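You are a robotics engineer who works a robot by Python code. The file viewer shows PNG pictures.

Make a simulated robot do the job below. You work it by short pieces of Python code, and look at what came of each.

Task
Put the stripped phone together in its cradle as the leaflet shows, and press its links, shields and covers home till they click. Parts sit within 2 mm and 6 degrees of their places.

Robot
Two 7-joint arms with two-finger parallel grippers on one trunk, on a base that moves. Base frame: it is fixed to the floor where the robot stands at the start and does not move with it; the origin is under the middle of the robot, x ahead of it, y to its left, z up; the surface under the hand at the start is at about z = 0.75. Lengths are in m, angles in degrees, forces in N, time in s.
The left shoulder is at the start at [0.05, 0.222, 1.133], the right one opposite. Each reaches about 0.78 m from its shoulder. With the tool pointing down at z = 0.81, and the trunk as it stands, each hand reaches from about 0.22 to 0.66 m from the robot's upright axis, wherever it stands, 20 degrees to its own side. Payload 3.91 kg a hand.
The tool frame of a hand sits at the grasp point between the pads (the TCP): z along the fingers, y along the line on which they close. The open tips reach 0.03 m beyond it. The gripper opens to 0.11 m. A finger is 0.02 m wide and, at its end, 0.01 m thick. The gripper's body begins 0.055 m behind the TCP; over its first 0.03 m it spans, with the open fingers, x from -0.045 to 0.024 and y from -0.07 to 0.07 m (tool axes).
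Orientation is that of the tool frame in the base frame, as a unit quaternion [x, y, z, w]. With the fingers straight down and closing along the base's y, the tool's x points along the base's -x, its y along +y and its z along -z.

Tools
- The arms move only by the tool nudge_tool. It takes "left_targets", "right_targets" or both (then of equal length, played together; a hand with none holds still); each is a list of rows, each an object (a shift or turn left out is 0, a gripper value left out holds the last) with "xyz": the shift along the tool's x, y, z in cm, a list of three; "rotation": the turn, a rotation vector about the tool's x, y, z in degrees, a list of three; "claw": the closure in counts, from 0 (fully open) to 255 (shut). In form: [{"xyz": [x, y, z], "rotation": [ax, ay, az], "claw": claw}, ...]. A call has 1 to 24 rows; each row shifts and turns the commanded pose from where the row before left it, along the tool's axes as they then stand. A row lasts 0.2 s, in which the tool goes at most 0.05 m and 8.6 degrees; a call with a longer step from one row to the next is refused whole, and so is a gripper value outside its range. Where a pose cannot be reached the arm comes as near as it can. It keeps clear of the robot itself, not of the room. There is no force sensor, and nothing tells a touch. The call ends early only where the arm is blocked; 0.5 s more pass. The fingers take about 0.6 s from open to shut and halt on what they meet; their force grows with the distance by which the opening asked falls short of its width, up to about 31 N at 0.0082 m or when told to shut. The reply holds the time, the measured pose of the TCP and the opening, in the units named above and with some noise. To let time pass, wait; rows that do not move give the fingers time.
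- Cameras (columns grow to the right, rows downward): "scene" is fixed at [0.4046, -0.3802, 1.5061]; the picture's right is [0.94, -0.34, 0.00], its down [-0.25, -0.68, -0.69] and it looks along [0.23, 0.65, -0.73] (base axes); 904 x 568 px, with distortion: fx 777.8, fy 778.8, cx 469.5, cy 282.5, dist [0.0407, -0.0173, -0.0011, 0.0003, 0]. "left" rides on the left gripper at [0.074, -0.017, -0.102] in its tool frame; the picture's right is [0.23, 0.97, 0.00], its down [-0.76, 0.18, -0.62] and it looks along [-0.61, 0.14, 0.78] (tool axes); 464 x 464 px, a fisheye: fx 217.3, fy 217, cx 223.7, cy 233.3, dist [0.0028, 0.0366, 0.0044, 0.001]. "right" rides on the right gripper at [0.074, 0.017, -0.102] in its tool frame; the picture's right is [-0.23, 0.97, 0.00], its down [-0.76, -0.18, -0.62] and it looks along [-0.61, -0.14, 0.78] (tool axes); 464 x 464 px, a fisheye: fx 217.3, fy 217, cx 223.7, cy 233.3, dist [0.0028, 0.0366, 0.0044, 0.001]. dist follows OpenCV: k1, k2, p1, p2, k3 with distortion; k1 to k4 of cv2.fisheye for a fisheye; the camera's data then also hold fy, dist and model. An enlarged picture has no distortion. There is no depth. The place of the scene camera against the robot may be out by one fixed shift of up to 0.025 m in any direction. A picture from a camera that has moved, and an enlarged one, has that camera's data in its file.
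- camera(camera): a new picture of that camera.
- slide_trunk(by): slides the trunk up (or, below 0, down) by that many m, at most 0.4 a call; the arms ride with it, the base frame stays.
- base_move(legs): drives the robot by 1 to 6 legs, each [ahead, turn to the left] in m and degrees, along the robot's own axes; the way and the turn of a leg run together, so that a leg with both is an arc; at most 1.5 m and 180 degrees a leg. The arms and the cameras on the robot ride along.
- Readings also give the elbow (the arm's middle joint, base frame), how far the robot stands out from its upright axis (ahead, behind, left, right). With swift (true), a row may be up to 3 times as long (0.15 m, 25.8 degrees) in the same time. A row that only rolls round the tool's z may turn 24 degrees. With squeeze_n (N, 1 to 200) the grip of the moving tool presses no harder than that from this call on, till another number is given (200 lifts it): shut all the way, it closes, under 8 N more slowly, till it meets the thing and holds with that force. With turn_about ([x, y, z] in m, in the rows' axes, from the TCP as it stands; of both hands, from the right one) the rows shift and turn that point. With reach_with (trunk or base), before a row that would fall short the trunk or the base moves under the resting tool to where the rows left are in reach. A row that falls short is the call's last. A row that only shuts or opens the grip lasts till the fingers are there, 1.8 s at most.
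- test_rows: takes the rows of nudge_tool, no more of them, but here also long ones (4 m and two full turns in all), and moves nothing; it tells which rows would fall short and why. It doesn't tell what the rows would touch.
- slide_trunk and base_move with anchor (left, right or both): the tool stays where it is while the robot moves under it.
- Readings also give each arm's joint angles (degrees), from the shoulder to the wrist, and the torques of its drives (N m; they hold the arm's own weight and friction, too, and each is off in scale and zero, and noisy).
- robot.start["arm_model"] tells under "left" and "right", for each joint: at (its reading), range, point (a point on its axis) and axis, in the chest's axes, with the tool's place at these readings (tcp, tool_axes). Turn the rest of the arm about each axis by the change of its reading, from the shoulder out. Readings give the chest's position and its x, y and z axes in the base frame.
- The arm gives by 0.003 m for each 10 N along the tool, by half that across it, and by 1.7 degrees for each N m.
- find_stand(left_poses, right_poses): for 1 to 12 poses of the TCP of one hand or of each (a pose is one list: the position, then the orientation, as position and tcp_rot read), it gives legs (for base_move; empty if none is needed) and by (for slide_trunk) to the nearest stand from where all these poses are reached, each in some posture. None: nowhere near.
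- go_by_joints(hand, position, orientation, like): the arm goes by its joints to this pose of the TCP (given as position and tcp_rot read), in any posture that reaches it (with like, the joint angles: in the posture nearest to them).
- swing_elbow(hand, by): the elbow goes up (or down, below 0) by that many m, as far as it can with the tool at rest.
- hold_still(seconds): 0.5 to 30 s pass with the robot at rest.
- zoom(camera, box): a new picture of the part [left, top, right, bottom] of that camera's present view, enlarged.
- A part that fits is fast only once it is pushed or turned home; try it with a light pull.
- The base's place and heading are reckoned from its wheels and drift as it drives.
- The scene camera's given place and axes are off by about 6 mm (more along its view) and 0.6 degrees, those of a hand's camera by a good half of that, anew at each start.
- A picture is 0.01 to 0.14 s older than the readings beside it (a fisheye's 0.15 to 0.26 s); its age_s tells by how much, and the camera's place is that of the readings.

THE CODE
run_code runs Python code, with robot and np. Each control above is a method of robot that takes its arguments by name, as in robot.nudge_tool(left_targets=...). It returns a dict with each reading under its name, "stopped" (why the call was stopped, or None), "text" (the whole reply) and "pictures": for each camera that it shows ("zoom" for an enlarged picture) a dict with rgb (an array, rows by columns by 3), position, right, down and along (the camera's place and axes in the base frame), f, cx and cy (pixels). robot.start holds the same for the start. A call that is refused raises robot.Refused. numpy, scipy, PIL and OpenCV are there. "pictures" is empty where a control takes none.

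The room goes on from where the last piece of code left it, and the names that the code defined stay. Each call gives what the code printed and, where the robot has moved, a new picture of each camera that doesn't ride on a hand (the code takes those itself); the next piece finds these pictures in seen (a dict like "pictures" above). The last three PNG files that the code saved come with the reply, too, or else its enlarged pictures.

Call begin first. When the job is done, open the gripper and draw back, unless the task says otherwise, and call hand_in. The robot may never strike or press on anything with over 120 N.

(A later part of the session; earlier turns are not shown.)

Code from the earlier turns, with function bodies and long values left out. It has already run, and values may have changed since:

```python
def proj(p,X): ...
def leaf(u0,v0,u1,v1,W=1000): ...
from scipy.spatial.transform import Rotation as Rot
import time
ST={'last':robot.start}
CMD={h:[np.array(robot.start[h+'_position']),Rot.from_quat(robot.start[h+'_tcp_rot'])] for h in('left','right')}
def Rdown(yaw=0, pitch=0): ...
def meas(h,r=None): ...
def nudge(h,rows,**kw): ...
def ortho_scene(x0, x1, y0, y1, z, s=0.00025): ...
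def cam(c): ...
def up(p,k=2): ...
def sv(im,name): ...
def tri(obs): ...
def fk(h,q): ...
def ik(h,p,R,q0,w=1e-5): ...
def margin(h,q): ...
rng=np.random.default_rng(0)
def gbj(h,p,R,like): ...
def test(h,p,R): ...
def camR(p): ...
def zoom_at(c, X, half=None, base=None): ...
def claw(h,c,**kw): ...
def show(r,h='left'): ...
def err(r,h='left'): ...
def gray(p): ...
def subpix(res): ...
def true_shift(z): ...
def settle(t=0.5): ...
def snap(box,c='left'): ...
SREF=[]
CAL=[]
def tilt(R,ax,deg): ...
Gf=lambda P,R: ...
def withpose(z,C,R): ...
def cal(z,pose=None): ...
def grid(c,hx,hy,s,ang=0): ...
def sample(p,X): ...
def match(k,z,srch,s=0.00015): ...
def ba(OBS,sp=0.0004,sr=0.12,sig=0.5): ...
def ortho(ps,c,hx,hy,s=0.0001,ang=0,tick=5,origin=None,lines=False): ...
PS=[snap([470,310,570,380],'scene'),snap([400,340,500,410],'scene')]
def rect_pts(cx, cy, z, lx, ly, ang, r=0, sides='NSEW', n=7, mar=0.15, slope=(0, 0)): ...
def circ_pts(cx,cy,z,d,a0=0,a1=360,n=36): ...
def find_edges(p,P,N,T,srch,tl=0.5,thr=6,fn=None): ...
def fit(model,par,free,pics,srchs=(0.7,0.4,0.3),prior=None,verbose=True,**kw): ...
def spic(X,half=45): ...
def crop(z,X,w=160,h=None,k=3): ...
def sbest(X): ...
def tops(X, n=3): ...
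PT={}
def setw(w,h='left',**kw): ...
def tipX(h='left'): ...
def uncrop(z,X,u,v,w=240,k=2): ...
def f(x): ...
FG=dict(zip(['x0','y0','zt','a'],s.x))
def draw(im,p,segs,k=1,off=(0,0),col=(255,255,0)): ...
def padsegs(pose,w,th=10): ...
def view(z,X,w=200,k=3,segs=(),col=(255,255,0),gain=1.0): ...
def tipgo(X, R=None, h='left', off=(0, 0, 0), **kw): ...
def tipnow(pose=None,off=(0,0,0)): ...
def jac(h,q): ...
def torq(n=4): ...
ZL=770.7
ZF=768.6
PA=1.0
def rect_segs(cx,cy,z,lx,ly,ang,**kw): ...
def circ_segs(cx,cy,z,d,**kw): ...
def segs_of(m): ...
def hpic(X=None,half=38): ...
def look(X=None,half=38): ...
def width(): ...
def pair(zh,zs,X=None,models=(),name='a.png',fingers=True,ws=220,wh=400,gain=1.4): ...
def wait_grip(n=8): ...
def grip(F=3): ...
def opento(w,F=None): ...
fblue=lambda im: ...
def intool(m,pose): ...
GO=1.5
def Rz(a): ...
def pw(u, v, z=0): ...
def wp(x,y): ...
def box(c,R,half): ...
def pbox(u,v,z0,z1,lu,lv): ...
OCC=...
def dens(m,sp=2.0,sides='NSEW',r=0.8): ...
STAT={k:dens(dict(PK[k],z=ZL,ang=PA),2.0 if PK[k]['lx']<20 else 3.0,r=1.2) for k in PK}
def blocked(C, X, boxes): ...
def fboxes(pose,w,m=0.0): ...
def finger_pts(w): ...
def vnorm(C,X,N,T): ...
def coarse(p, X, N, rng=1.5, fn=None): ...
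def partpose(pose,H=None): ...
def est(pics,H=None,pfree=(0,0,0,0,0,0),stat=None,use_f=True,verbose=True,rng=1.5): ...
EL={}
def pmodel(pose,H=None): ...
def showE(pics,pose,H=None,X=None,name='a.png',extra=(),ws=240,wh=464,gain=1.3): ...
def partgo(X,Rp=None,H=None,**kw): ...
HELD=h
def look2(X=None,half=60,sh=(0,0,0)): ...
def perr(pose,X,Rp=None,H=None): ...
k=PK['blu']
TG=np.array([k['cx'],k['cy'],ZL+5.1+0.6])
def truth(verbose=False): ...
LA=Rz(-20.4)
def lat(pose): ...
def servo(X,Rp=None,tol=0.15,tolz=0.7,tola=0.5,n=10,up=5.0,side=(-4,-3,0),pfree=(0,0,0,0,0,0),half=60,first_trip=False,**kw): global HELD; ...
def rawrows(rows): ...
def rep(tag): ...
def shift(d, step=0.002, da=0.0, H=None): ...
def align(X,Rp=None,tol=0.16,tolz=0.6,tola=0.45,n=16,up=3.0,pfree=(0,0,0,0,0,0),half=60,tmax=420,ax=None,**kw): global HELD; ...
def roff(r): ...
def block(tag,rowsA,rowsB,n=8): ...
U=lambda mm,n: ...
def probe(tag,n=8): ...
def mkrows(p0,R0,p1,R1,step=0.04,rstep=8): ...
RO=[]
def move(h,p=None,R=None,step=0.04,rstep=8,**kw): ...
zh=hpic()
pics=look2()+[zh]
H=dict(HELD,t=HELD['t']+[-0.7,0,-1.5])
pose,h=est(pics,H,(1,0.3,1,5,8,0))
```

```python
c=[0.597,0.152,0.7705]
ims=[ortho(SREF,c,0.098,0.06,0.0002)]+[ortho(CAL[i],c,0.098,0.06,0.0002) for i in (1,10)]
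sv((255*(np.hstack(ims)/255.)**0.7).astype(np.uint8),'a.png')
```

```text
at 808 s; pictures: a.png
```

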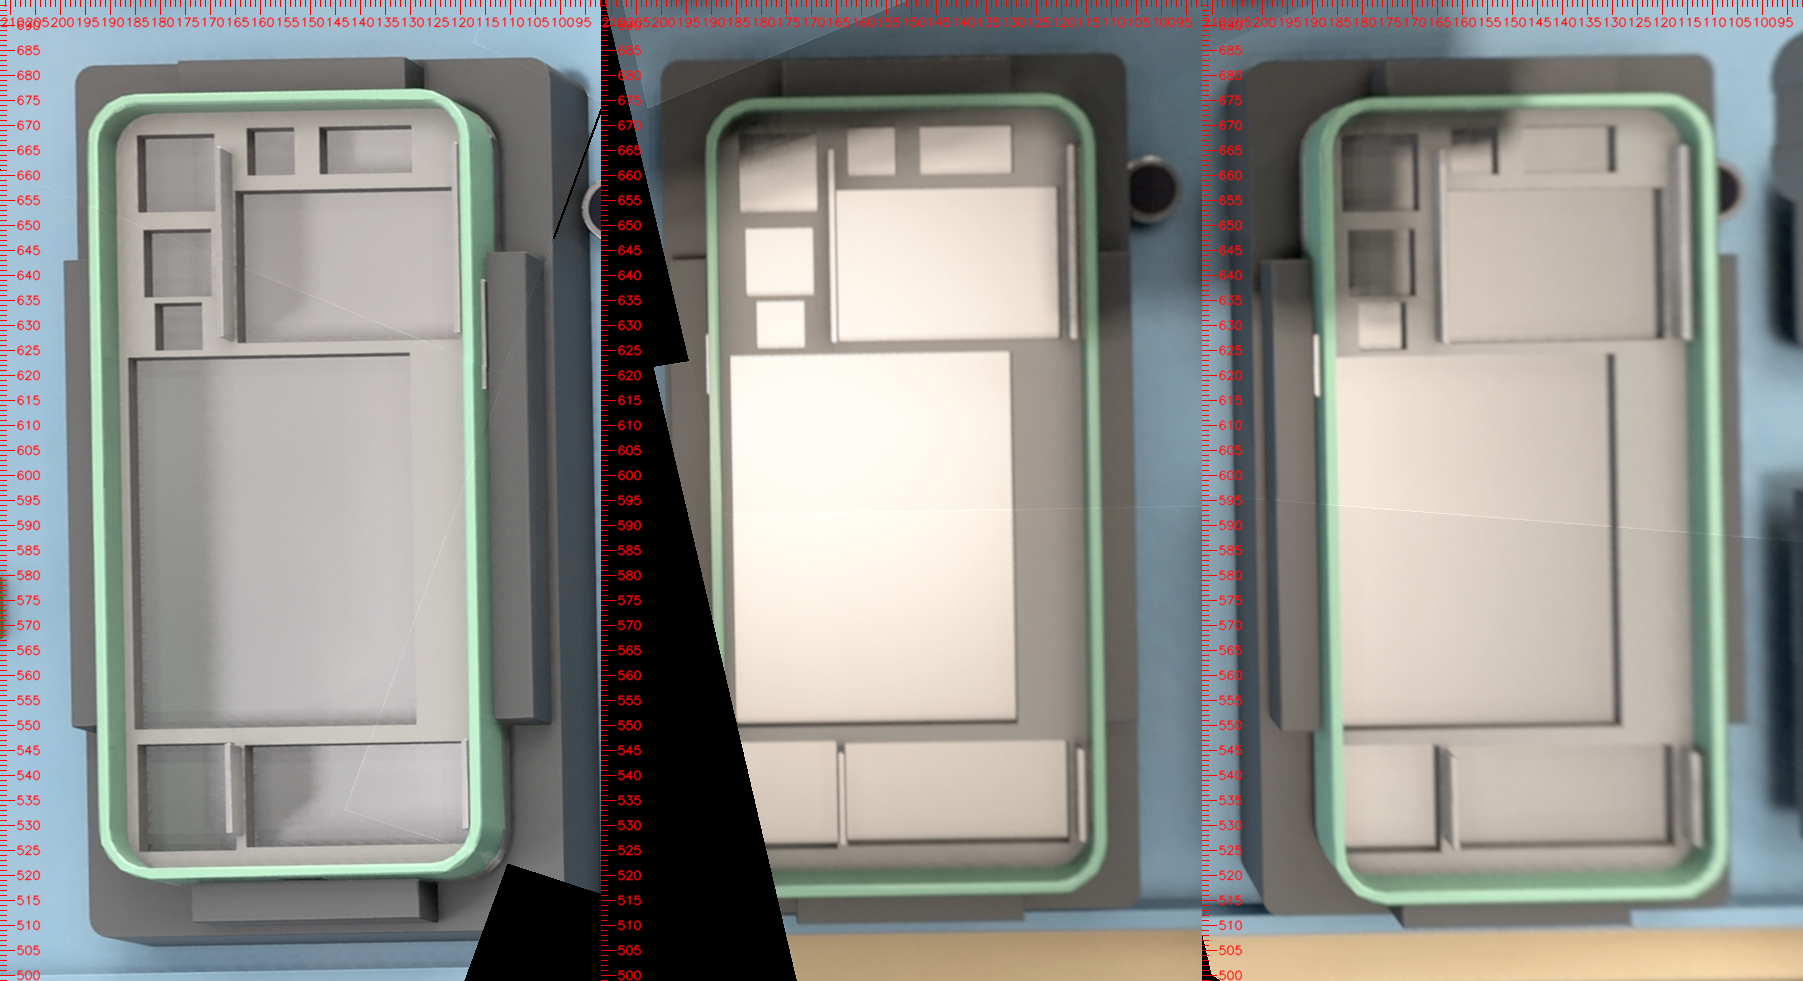

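```python
AP=SREF[2:4]+PS+[z for i in (0,1,4,5,7,8,9,10,11,12) for z in CAL[i]]
def base_pts(**m):
    # only the free corners of the plate
    P,N,T=dens(m,2.0,r=5); 
    return P,N,T
def bp(cx,cy,z,lx,ly,ang):
    o=[]
    for s in 'NSEW':
        P,N,T=rect_pts(cx,cy,z,lx,ly,ang,r=5,sides=s,n=41,mar=0); t=np.abs(np.linspace(-1,1,41))
        keep=t>(0.68 if s in'NS' else 0.66); o.append((P[keep],N[keep],T[keep]))
    return tuple(np.vstack(a) for a in zip(*o))
CB=fit(bp,dict(cx=597.1,cy=151.55,z=766.3,lx=174,ly=94,ang=1.0),['cx','cy','z','lx','ly'],AP,srchs=(1.2,0.6,0.3))
def clamps(cx,cy,z,l1,l2,o1,o2):
    o=[]
    for u,v,lx,ly,sd in ((0,o1-4,l1,8,'NSW'),(0,-o1+4,l1,8,'NSE'),(o2-4,0,8,l2,'NWE'),(-o2+4,0,8,l2,'SWE')):
        c=np.array([cx,cy,0])+Rz(PA).apply([u,v,0])
        for s in sd:
            L=(lx if s in 'EW' else ly); o.append(rect_pts(c[0],c[1],z,lx,ly,PA,sides=s,n=4 if L==8 else (24 if s+str(lx>ly) in('WTrue','ETrue') else 12),mar=0.14 if L==8 else 0.02))
    return tuple(np.vstack(a) for a in zip(*o))
CC=fit(clamps,dict(cx=597.1,cy=151.55,z=771.3,l1=93.6,l2=45.6,o1=46.2,o2=86.2),['cx','cy','z','l1','l2','o1','o2'],AP,srchs=(0.9,0.5,0.3))
STAT['base']=bp(**CB); STAT['clamp']=clamps(**CC)
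for i,(u,v,lu,lv) in enumerate(((0,CC['o1']-4,CC['l1'],8),(0,4-CC['o1'],CC['l1'],8),(CC['o2']-4,0,8,CC['l2']),(4-CC['o2'],0,8,CC['l2']))): OCC['c%d'%i]=pbox(u,v,760,CC['z']-0.1,lu-0.1,lv-0.1)
zw=hpic(tipnow()/1000+[-0.01,0.01,0],100)
for ps in ([pics[0]],[zw],[zw,pics[0],zh]): est(ps,None)
pose,h=est([zw]+pics,H,(1,0.3,1,5,8,0),use_f=False)
showE([zw]+pics[:2],pose,h,extra=[dict(k,z=ZL)])
```

```text
{'cx': 596.75, 'cy': 151.61, 'z': 765.65, 'lx': 175.86, 'ly': 95.7} n 477 med 0.072
{'cx': 597.32, 'cy': 151.67, 'z': 771.49, 'l1': 92.77, 'l2': 45.25, 'o1': 46.07, 'o2': 86.25} n 790 med 0.071
  dtip [-0.06 -0.57 -0.33] sd [0.1  0.09 0.22] drot [0.11 0.02 0.09] [('ls', 138, 0.07)]
  dtip [-0.24 -0.3   0.29] sd [0.06 0.04 0.08] drot [ 0.08 -0.   -0.02] [('ls', 215, 0.07)]
  dtip [-0.23 -0.33  0.22] sd [0.05 0.03 0.07] drot [ 0.15  0.06 -0.01] [('ls', 210, 0.08), ('ls', 140, 0.09), ('ls', 62, 0.06)]
  dtip [-0.14 -0.36  0.16] sd [0.05 0.03 0.06] drot [ 0.18  0.17 -0.06] [('ls', 211, 0.08), ('lp', 13, 0.14), ('ls', 139, 0.1), ('lp', 23, 0.03), ('sp', 18, 0.08), ('ls', 63, 0.09), ('lp', 23, 0.04)]
  part in tool [-0.79  0.01 -4.91] dR [-0.68  0.61  0.  ] sd [0.05 0.04 0.08 1.76 0.94 0.  ]
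at 808 s; pictures: a.png
```

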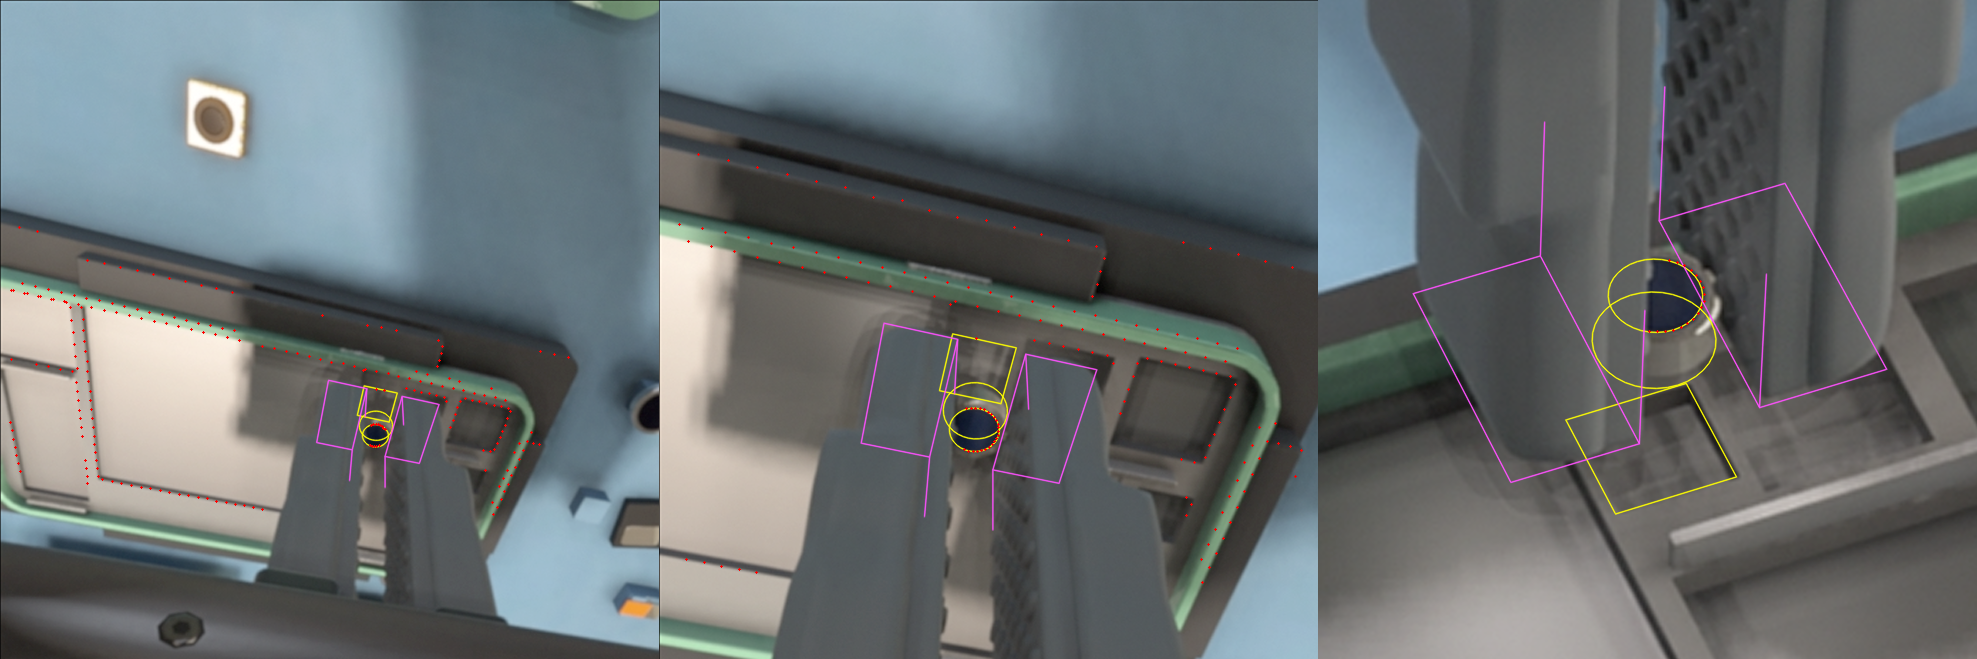

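```python
FG0=dict(FG); ims=[]
for dz in (0,-0.5,-1.0):
    FG.update(zt=FG0['zt']+dz,x0=FG0['x0']-0.49*dz)
    S=[s for i,s in enumerate(padsegs(pose,width()+GO,3)) if i%6!=5]
    ims.append(view(pics[1],tipnow(pose)/1000-[0,0,0.003],130,5,S,gain=1.3))
FG.update(FG0)
sv(np.hstack(ims),'a.png')
sv(np.hstack([view(pics[1],tipnow(pose)/1000-[0,0,0.003],130,5,gain=1.3),view(zh,tipnow(pose)/1000,260,2.5,padsegs(pose,width()+GO,3),gain=1.3)]),'b.png')
```

```text
at 808 s; pictures: a.png, b.png
```

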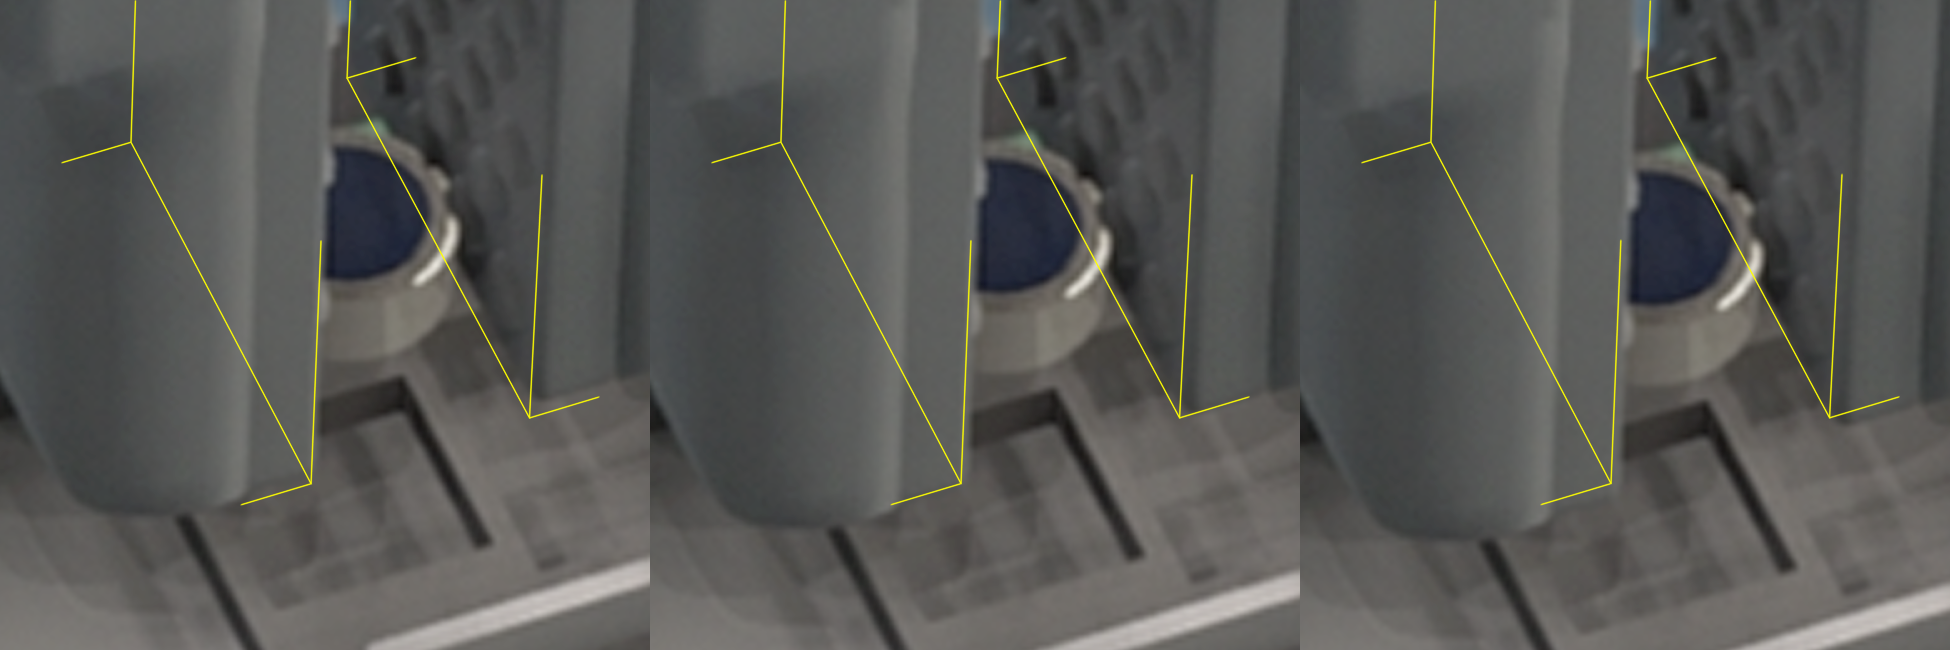

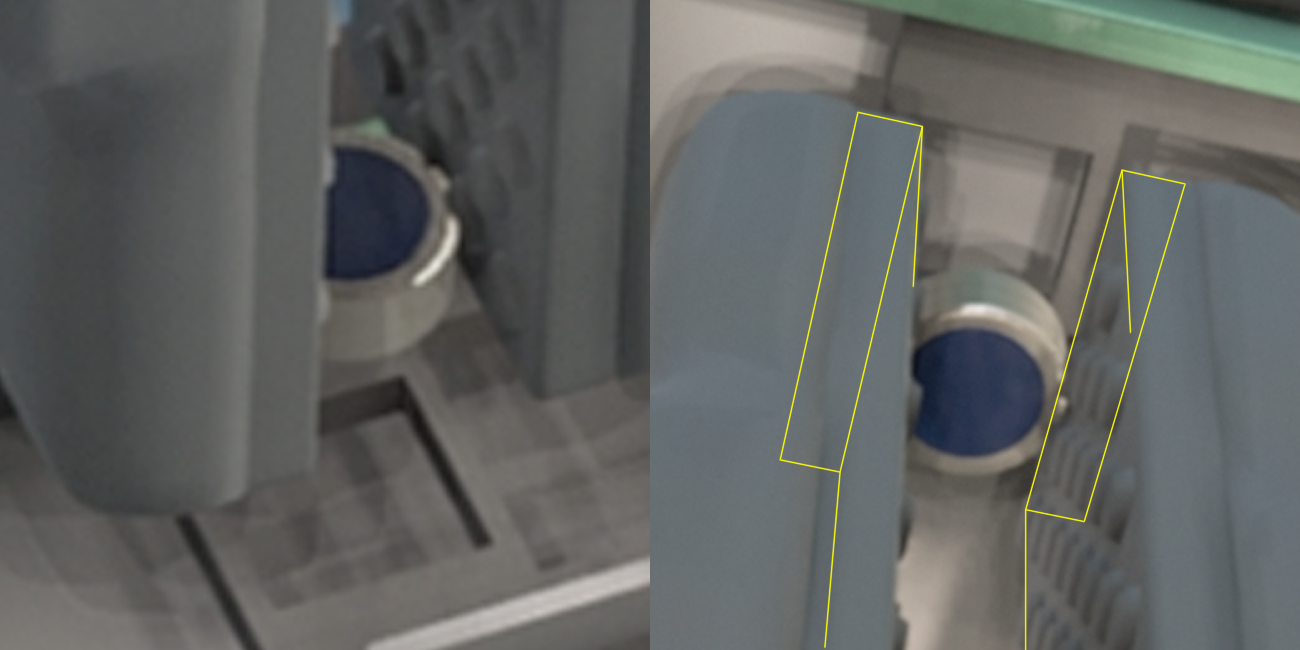

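```python
FG.update(zt=30.1,x0=0.05)
def look3(wide=True,half=55):
    X=tipnow()/1000; d=CMD['left'][1].apply([0.008,0,0])
    o=[hpic(X+d,half),spic(X,75)]
    if wide:
        c=np.array([0.597,0.152,X[2]])-X; c*=min(1,0.015/np.linalg.norm(c)); o.append(hpic(X+d+c,100))
    return o
def quality(H):
    q={}
    for z,g,i,_ in EL['E']: q[z['cam'][0]+g]=max(q.get(z['cam'][0]+g,0),len(i))
    return q
pose,HELD=est([zw]+pics,dict(h,t=h['t']+[-0.22,0,0.47],R=HELD['R']),(1,0.3,1,0,0,0),use_f=False)
def align(X,Rp=None,tol=0.16,tolz=0.6,tola=0.45,n=14,up=4.0,pfree=(0,0,0,0,0,0),half=55,tmax=400,wide=False,side=(-4,-3,0),**kw):
    global HELD
    X=np.array(X,float); Rp=Rz(PA) if Rp is None else Rp; t0=time.time(); tol=np.ones(2)*tol; PR=Rz(PA).inv(); q0=None; D=[]; ok=False
    for i in range(n):
        settle(); pics=look3(wide or i==0,half); pose,h=est(pics,HELD,pfree,verbose=(i==0),use_f=False,**kw)
        q=quality(h); q0=q0 or q
        if any(pfree): HELD=h; pfree=(0,)*6
        e,a=perr(pose,X,Rp,h); ep=PR.apply(e); dt=tipnow(pose)-tipnow(); D.append(dt)
        ok=(np.abs(ep[:2])<tol).all() and abs(e[2])<tolz and abs(a[2])<tola
        print(i,'err',ep.round(2),a.round(2),'dtip',dt.round(2),'grid',(LA.inv().apply(tipnow(pose))%1).round(2),'OK' if ok else '')
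        if any(q.get(g,0)<0.6*q0[g] for g in q0 if g!='ls') or q.get('lp',0)<8 or np.abs(dt).max()>1.6: print('BAD MATCH',q,q0); ok=False; break
        if ok or i==n-1 or time.time()-t0>tmax: break
        nl=LA.apply(np.round(LA.inv().apply(e))); rs=PR.apply(e-nl)
        if abs(e[2])<tolz: nl[2]=0
        dm=np.mean(D[-5:],0)
        if (np.abs(rs[:2])<tol).all() and abs(a[2])<tola:
            shift(-nl+(dt-dm)*0.5)
        else:
            d=-e+dt-dm; s_=np.array(side)*rng.uniform(0.8,1.3)
            shift([0,0,up],0.004); shift(s_,0.04); shift(-s_+[d[0],d[1],0],0.04,-a[2] if abs(a[2])>=tola*0.7 else 0,HELD); shift([0,0,d[2]-up],0.002)
    return pics,pose,ok
TG=np.array([k['cx'],k['cy'],ZL+5.1+1.4])
partgo(TG,step=0.002)
t=time.time(); pics,pose,ok=align(TG); print(time.time()-t)
showE(pics,pose,HELD,extra=[dict(k,z=ZL)])
```

```text
dtip [-0.15 -0.36  0.17] sd [0.04 0.03 0.06] drot [ 0.17  0.15 -0.05] [('ls', 214, 0.08), ('lp', 13, 0.15), ('ls', 140, 0.09), ('lp', 23, 0.03), ('sp', 18, 0.1), ('ls', 64, 0.08), ('lp', 23, 0.02)]
  part in tool [-1.02  0.   -4.42] dR [0. 0. 0.] sd [0.05 0.04 0.08 0.   0.   0.  ]
  dtip [ 0.19 -0.34 -0.34] sd [0.04 0.03 0.05] drot [ 0.09  0.19 -0.05] [('ls', 112, 0.07), ('lp', 23, 0.09), ('sp', 18, 0.09), ('ls', 160, 0.07), ('lp', 10, 0.22)]
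0 err [ 0.18 -0.33 -0.34] [ 0.09  0.19 -0.05] dtip [ 0.19 -0.34 -0.34] grid [0.79 0.33 0.45] 
1 err [-0.3  -0.51  0.18] [-0.02  0.03 -0.23] dtip [-0.06 -0.84 -0.12] grid [0.43 0.99 0.97] 
2 err [-0.49  0.1  -0.02] [-0.01  0.04 -0.23] dtip [-0.36 -0.53 -0.23] grid [0.02 0.48 0.76] 
3 err [0.25 0.71 0.74] [-0.01  0.04 -0.23] dtip [0.17 0.2  0.54] grid [0.49 0.33 0.53] 
4 err [0.1  0.32 0.55] [0.08 0.16 0.05] dtip [ 0.01 -0.09  0.55] grid [0.48 0.91 0.33] 
5 err [-0.46  0.02 -0.18] [-0.01  0.03 -0.22] dtip [-0.43 -0.31 -0.08] grid [0.09 0.42 0.61] 
6 err [-0.05 -0.15 -0.38] [-0.    0.04 -0.22] dtip [-0.23 -0.47 -0.28] grid [0.52 0.42 0.41] OK
61.750691413879395
at 827 s; pictures: scene, a.png
```

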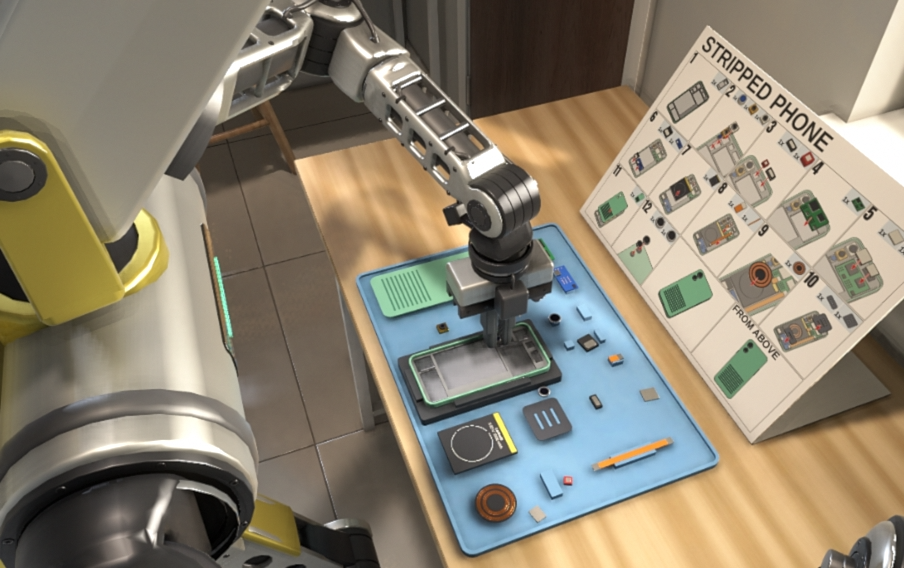

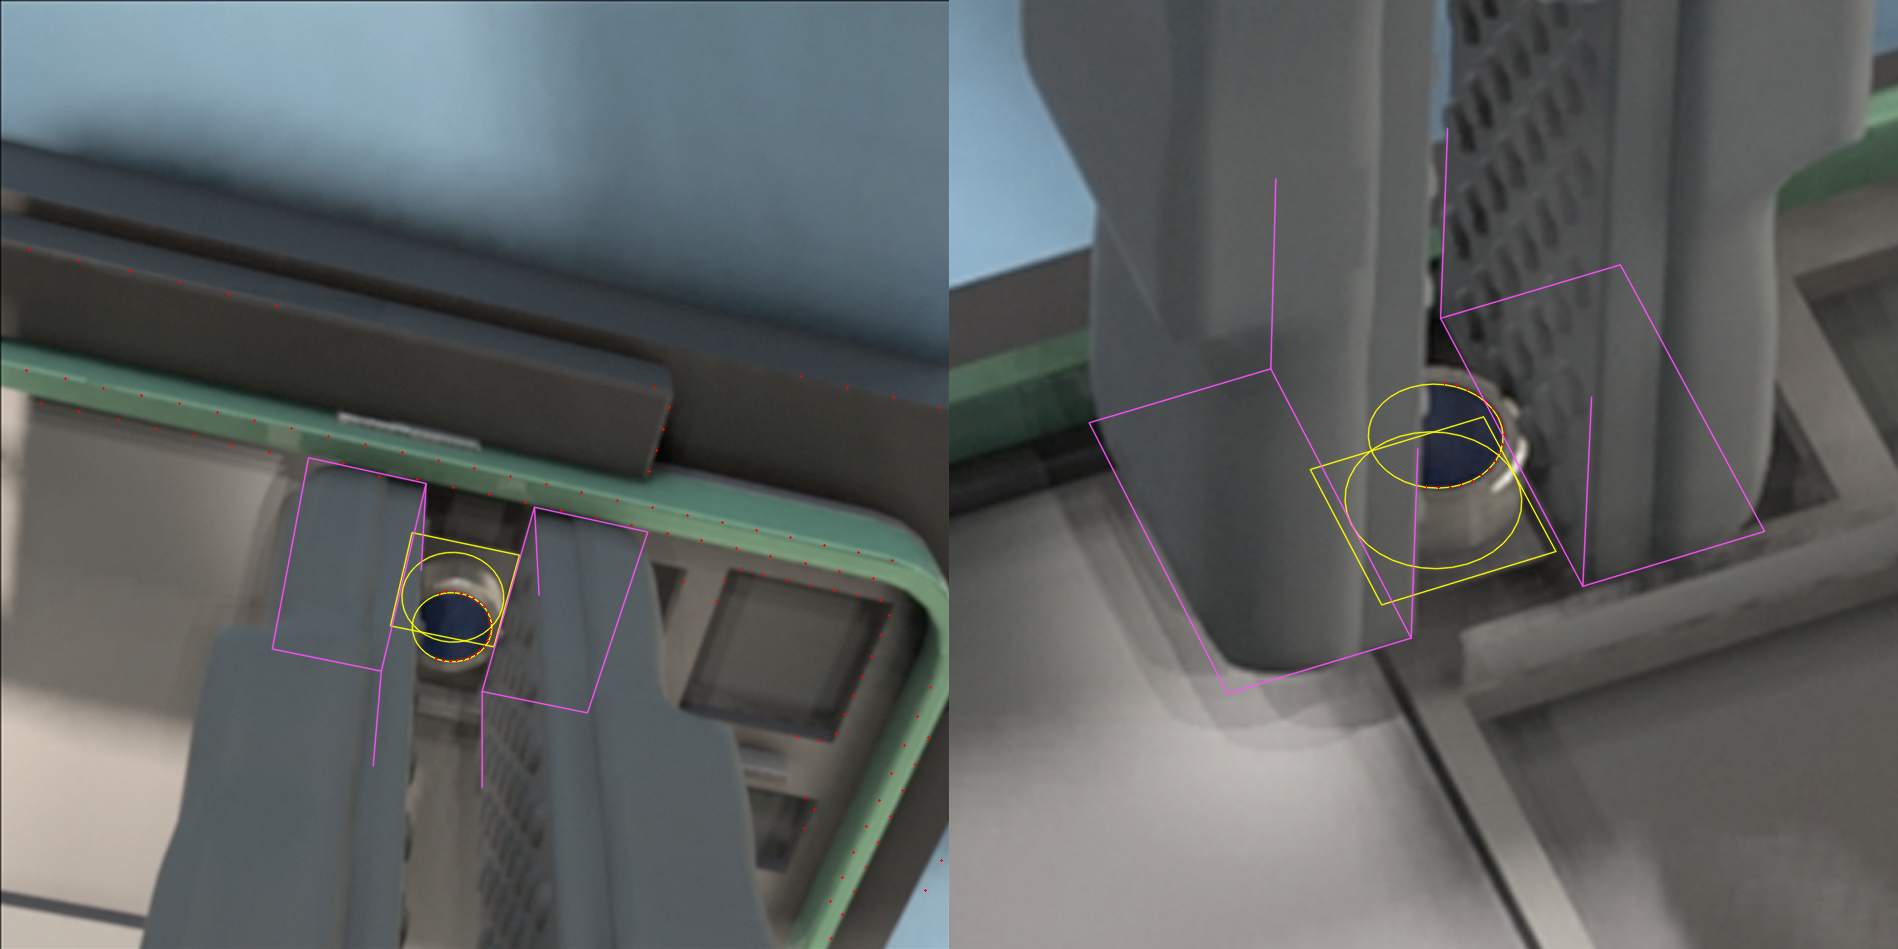

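```python
import inspect
src_est=None
def fz(t0,n=3):
    t1,r=torq(n); J=jac('left',r['left_joint angles'])
    w=np.array([1,0.6,1,1,2,2,1.]); A=J[:3].T*w[:,None]
    F=np.linalg.lstsq(np.vstack([A,np.eye(3)*[0.12,0.12,0.02]]),np.r_[-(t1-t0)*w,0,0,0],rcond=None)[0]
    return F
def chk(X,wide=False,Rp=None,**kw):
    pics=look3(wide); pose,h=est(pics,HELD,use_f=False,**kw); e,a=perr(pose,X,Rp,h); print('err',Rz(-PA).apply(e).round(2),a.round(2)); return pics,pose
t0,_=torq(); shift([0,0,-1.0]); print('F',fz(t0).round(1))
SEAT=np.array([k['cx'],k['cy'],ZF+5.1])
pics,pose=chk(SEAT)
showE(pics,pose,HELD,extra=[dict(k,z=ZL)])
```

```text
F [-0.  0. -0.]
  dtip [-0.18 -0.43 -0.21] sd [0.04 0.03 0.06] drot [-0.    0.04 -0.23] [('ls', 101, 0.06), ('lp', 23, 0.08), ('sp', 19, 0.07)]
err [-0.01 -0.11  2.19] [-0.    0.04 -0.23]
at 831 s; pictures: scene, a.png
```

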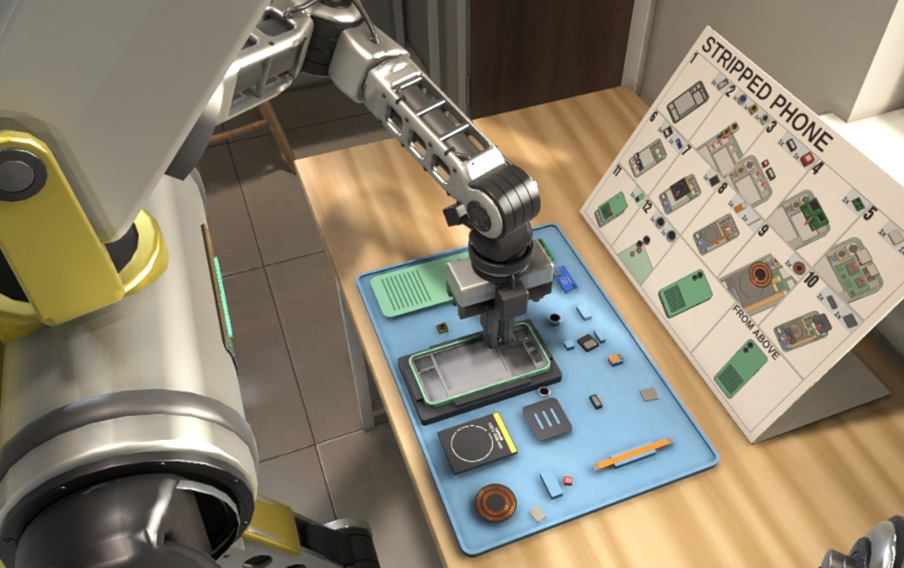

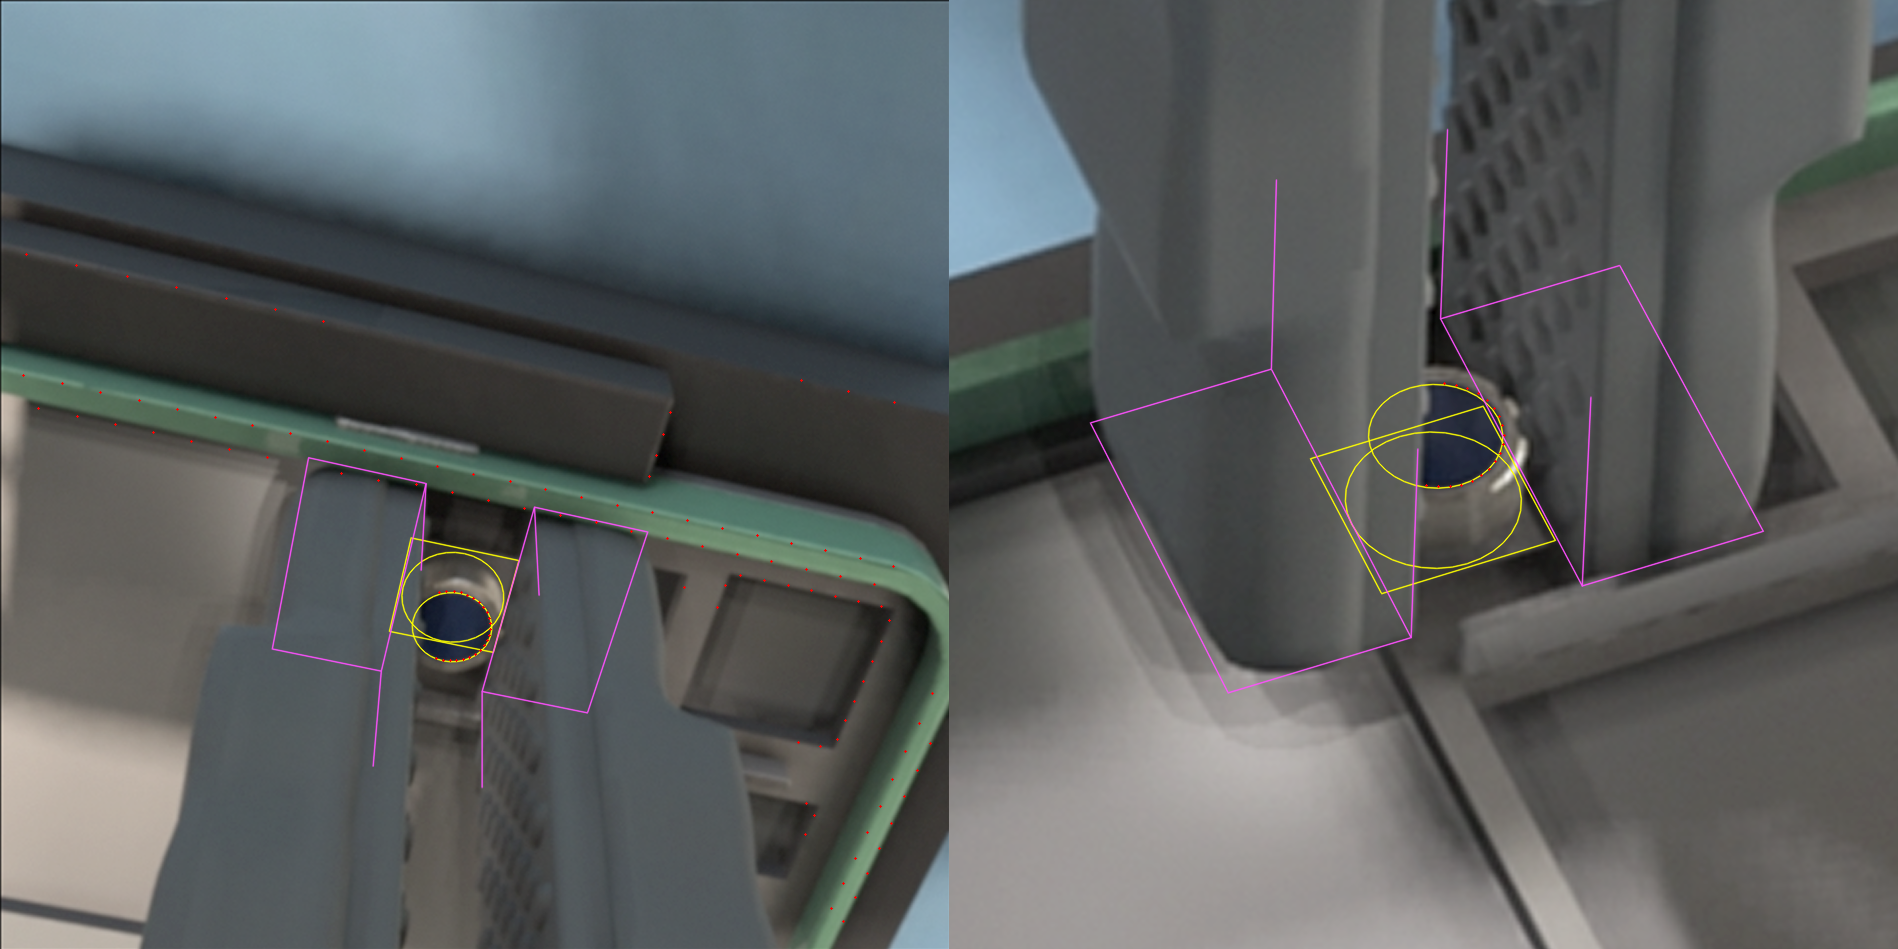

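```python
shift([0,0,-1.0]); print('F',fz(t0).round(1))
pics,pose=chk(SEAT)
print(opento(12,3))
shift([0,0,12],0.003); settle()
shift([-25,-20,10],0.02); settle()
X=SEAT/1000
zh=hpic(X,38); zw=hpic(X,80); zs=spic(X,75)
pose,_=est([zh,zw],None)
m=fit(circ_pts,dict(cx=SEAT[0],cy=SEAT[1],z=SEAT[2],d=6.84),['cx','cy','z'],[zh,zs],srchs=(1.2,0.4,0.25),fn=fblue); print(SEAT)
sv(np.hstack([view(zh,X,300,3,segs_of(m)),view(zs,X,150,6,segs_of(m))]),'a.png')
```

```text
F [0.3 0.4 0.9]
  dtip [-0.26 -0.54  0.27] sd [0.04 0.03 0.05] drot [0.07 0.14 0.06] [('ls', 109, 0.07), ('lp', 23, 0.1), ('sp', 18, 0.03)]
err [-0.07 -0.22  1.67] [0.07 0.14 0.06]
12.0
  dtip [-0.2  -0.68  0.65] sd [0.05 0.04 0.14] drot [ 0.07 -0.02 -0.02] [('ls', 155, 0.07), ('ls', 283, 0.07)]
{'cx': 629.11, 'cy': 176.57, 'z': 774.26} n 36 med 0.017
[629.7912 176.1398 773.7   ]
at 838 s; pictures: scene, a.png
```

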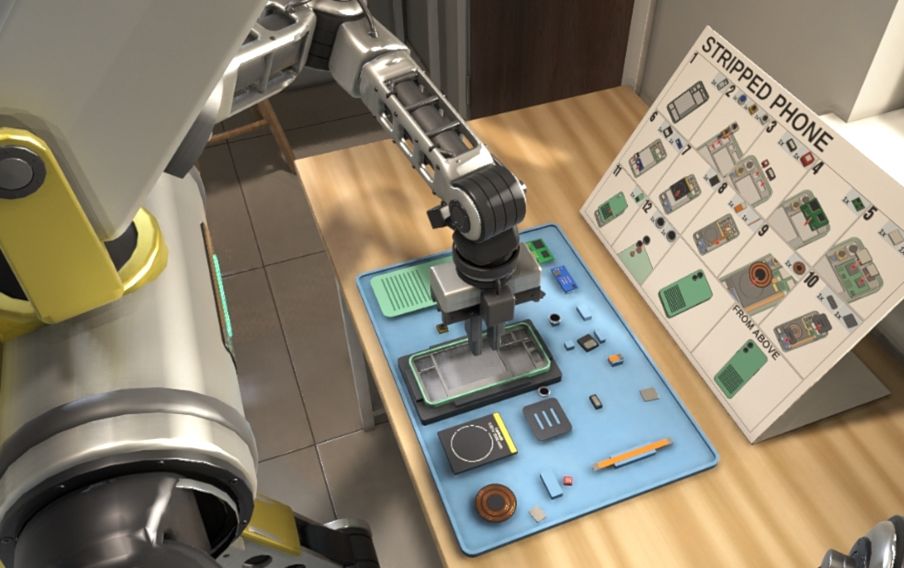

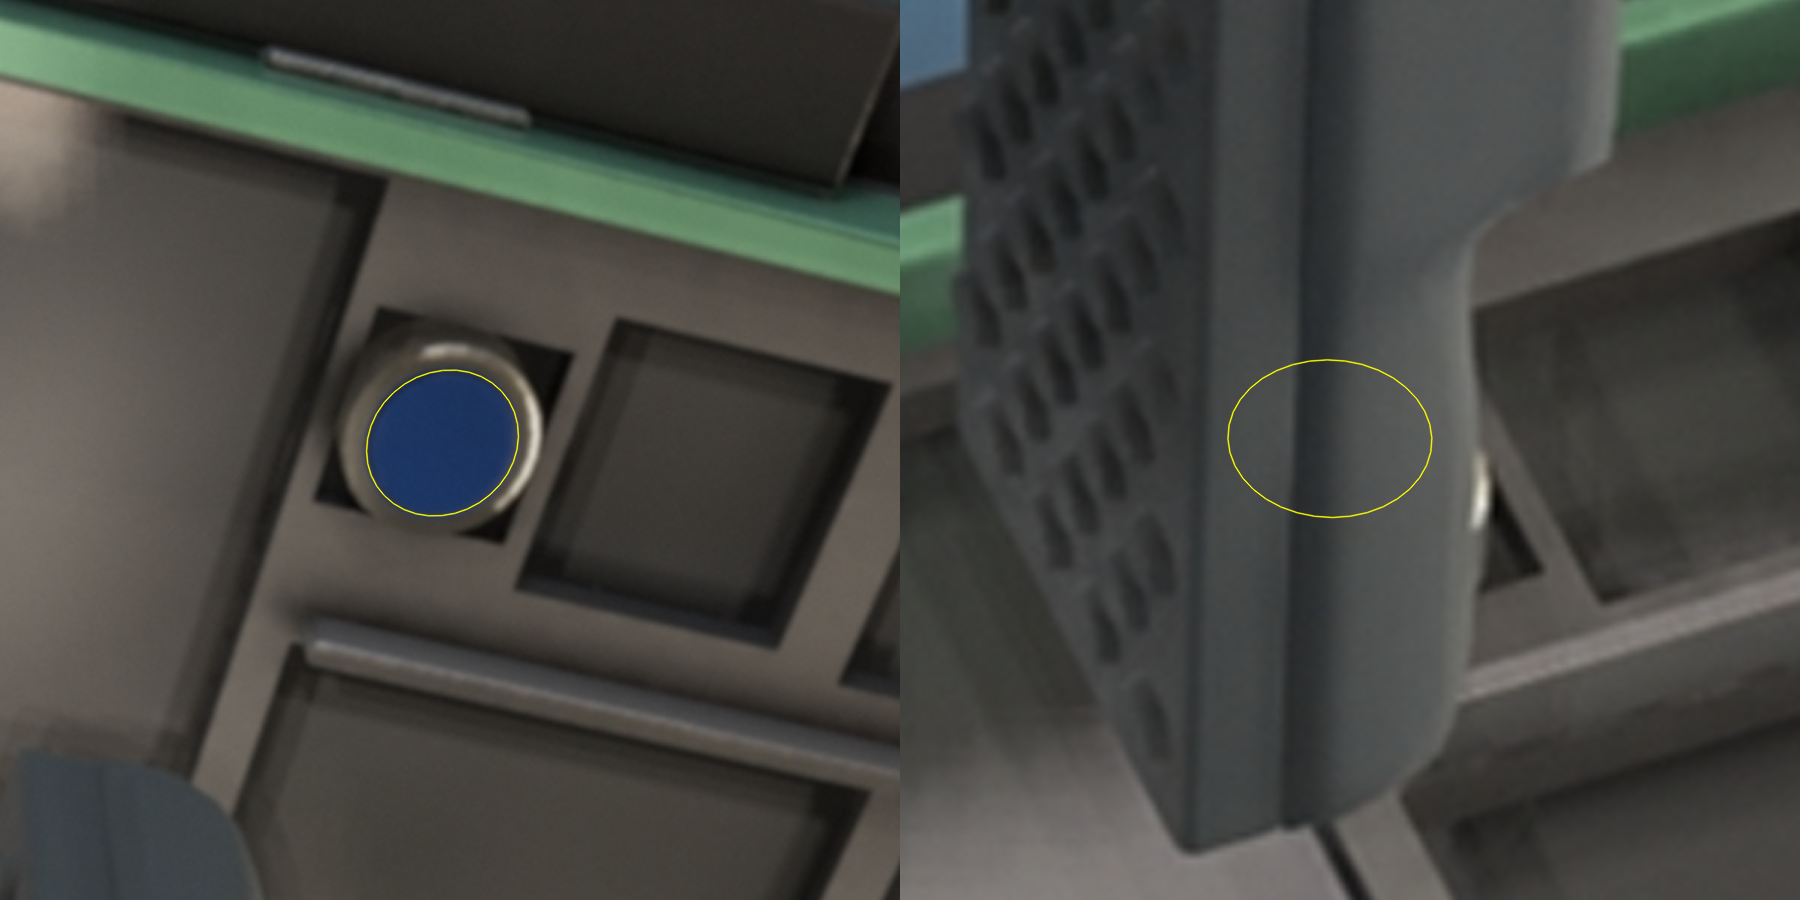

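```python
def inspect_at(X,d=(32,-12,24),R=None):
    X=np.array(X,float); T=X+d
    if tipnow()[2]<T[2]-1: tipgo(np.r_[tipnow()[:2],T[2]],step=0.005)
    tipgo(T,R or Rdown(-89)); settle()
    zh=hpic(X/1000,38); zw=hpic((X+[-10,0,0])/1000,90); zs=spic(X/1000,75)
    pose,_=est([zh,zw],None); return zh,zs,zw
def tcirc(cx,cy,z,d,sx=0,sy=0):
    P,N,T=circ_pts(cx,cy,z,d); P[:,2]+=(P[:,0]-cx/1000)*np.radians(sx)+(P[:,1]-cy/1000)*np.radians(sy); return P,N,T
zh,zs,zw=inspect_at(SEAT)
m=fit(tcirc,dict(cx=SEAT[0],cy=SEAT[1],z=SEAT[2],d=6.84,sx=0,sy=0),['cx','cy','z'],[zh,zs],srchs=(1.2,0.4,0.25),fn=fblue); print(SEAT)
m=fit(tcirc,m,['cx','cy','z','sx','sy'],[zh,zs],srchs=(0.4,0.25),fn=fblue)
X=SEAT/1000
sv(np.hstack([view(zh,X,300,3,segs_of(m)),view(zs,X,150,6)]),'a.png')
```

```text
dtip [-0.92 -0.15  0.56] sd [0.03 0.03 0.09] drot [ 0.14 -0.05 -0.04] [('ls', 148, 0.04), ('ls', 453, 0.07)]
{'cx': 629.52, 'cy': 176.05, 'z': 772.62} n 61 med 0.036
[629.7912 176.1398 773.7   ]
{'cx': 629.53, 'cy': 176.07, 'z': 772.67, 'sx': 0.78, 'sy': -1.64} n 59 med 0.033
at 840 s; pictures: scene, a.png
```

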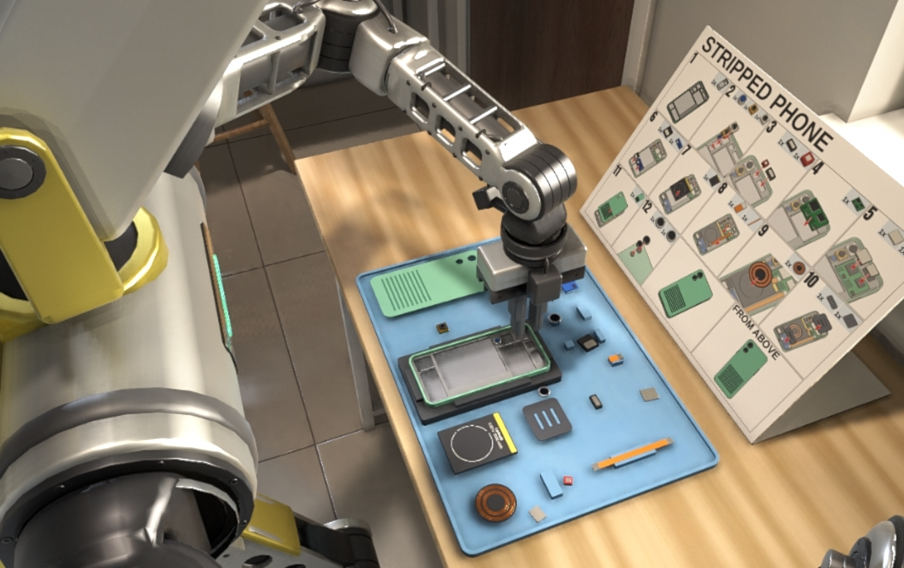

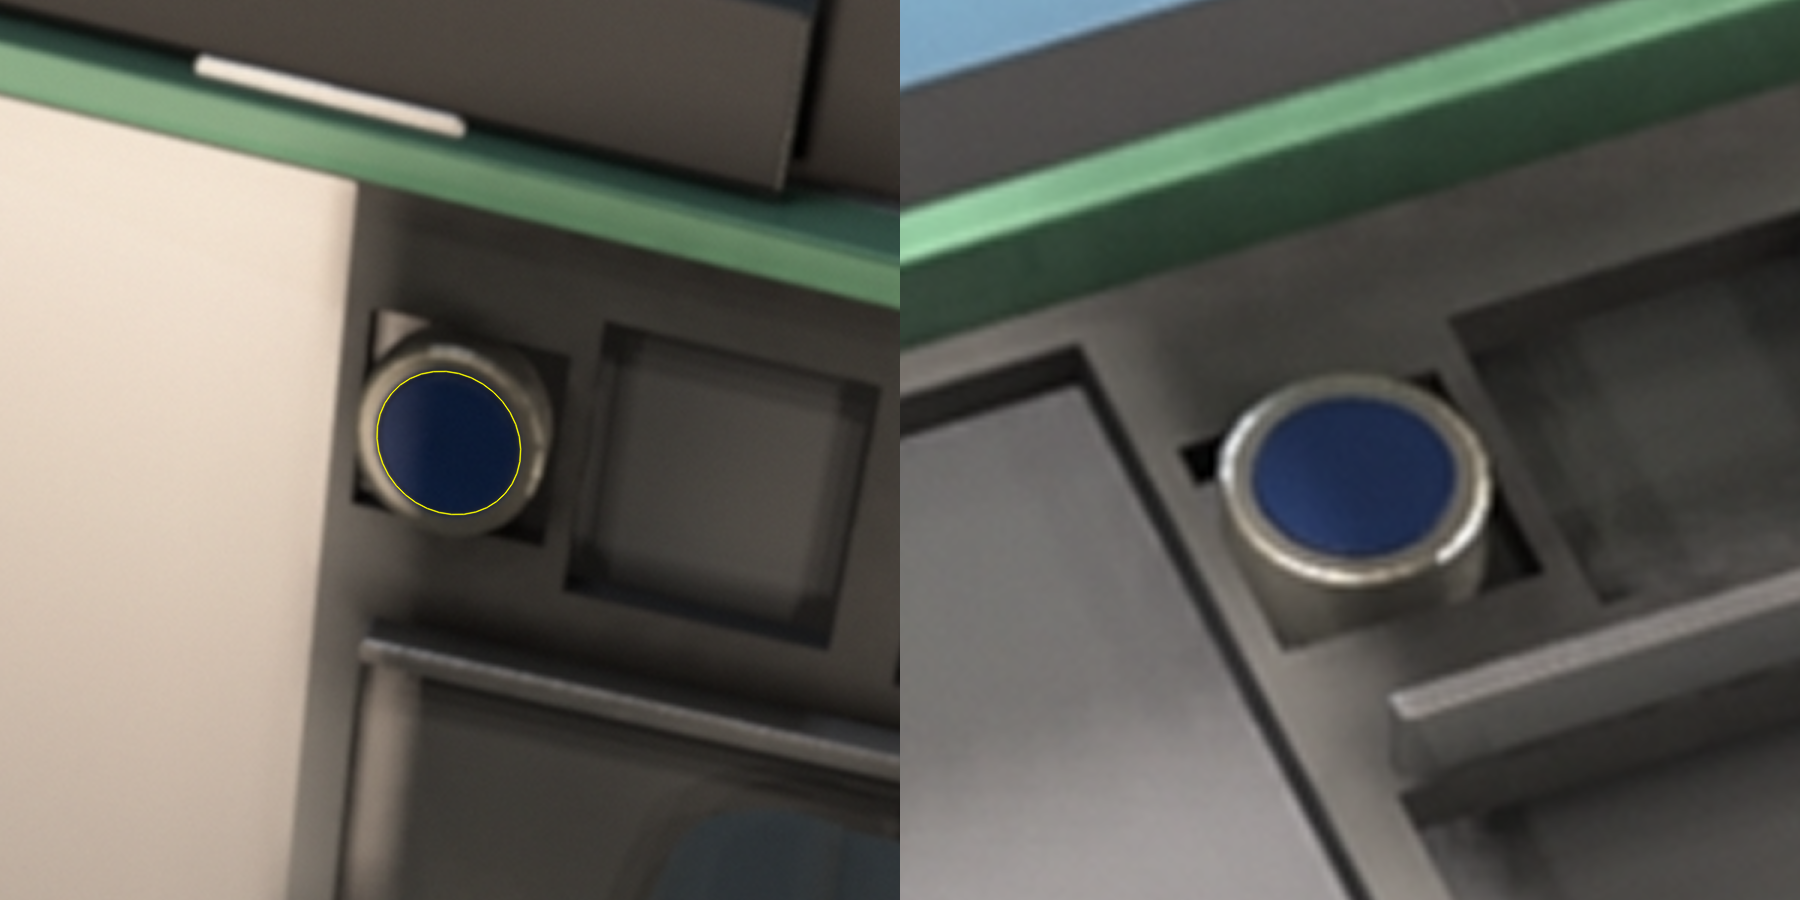

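```python
ZM=753.9; ZF=768.5
OCC['blu']=box([629.6,176.1,770.6],Rz(PA),[4.4,4.4,2.0]); STAT.pop('blu'); STAT['bluf']=circ_pts(629.53,176.06,772.64,6.84,n=16)
def resync(d,g=1.0): CMD['left'][0]=CMD['left'][0]+g*np.array(d)/1000
resync([-0.35,-0.4,0.3])
print(np.mean(RO[-25:],0).round(2))
fdark=lambda im:im.mean(2)
for k_,z_,d1,d2 in(('gold',760.35,5.0,8.8),('sil',760.35,6.2,10.8)):
    X=np.array([PT[k_]['cx'],PT[k_]['cy'],z_])/1000
    PT[k_+'L']=fit(circ_pts,dict(cx=PT[k_]['cx'],cy=PT[k_]['cy'],z=z_,d=d1),['cx','cy','z','d'],[sbest(X)]*2+tops(X,6),srchs=(0.5,0.3,0.25),fn=fdark)
    PT[k_+'B']=fit(circ_pts,dict(PT[k_+'L'],d=d2),['d'],tops(X,3),srchs=(0.5,0.3,0.25))
def approach(T,R,w,zsafe=795,off=(0,0,0),last=5):
    # fingertip midpoint (+off) to T from above, with opening w
    T=np.array(T,float)
    if tipnow()[2]<zsafe-0.5: tipgo(np.r_[tipnow()[:2],zsafe],step=0.01)
    tipgo(np.r_[T[:2],zsafe],R,off=off); opento(w,10)
    tipgo(T+[0,0,last],R,off=off,step=0.01); tipgo(T,R,off=off,step=0.002); settle()
g=PT['gold']
approach([g['cx'],g['cy']+0.85,g['z']-1.6],Rdown(-90+g['ang']),18)
STAT['part']=tuple(np.vstack(a) for a in zip(dens(g,1.5,r=1.2),circ_pts(**PT['goldL'],n=20)))
pics=look3()
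pose,_=est(pics,None,use_f=False); pose,_=est(pics,None,use_f=True); print(tipnow(pose),intool(g,pose))
showE(pics,pose,None,extra=[g,PT['goldL']])
```

```text
[ 0.07 -0.43  0.1   0.16  0.11 -0.03]
{'cx': 577.52, 'cy': 231.15, 'z': 760.66, 'd': 4.96} n 267 med 0.066
{'d': 8.39} n 72 med 0.059
{'cx': 699.18, 'cy': 318.64, 'z': 760.55, 'd': 6.14} n 270 med 0.063
{'d': 10.4} n 84 med 0.077
  dtip [ 0.93  0.39 -0.93] sd [0.08 0.27 0.47] drot [ 0.03  0.   -0.  ] [('ls', 39, 0.07), ('ls', 34, 0.08)]
  dtip [ 0.83  0.81 -0.2 ] sd [0.03 0.04 0.06] drot [ 0.03 -0.   -0.01] [('ls', 37, 0.08), ('sf', 19, 0.03), ('ls', 32, 0.08)]
[578.4934 232.9469 756.3907] [-1.638  -0.8749 -1.8295]
at 846 s; pictures: scene, a.png
```

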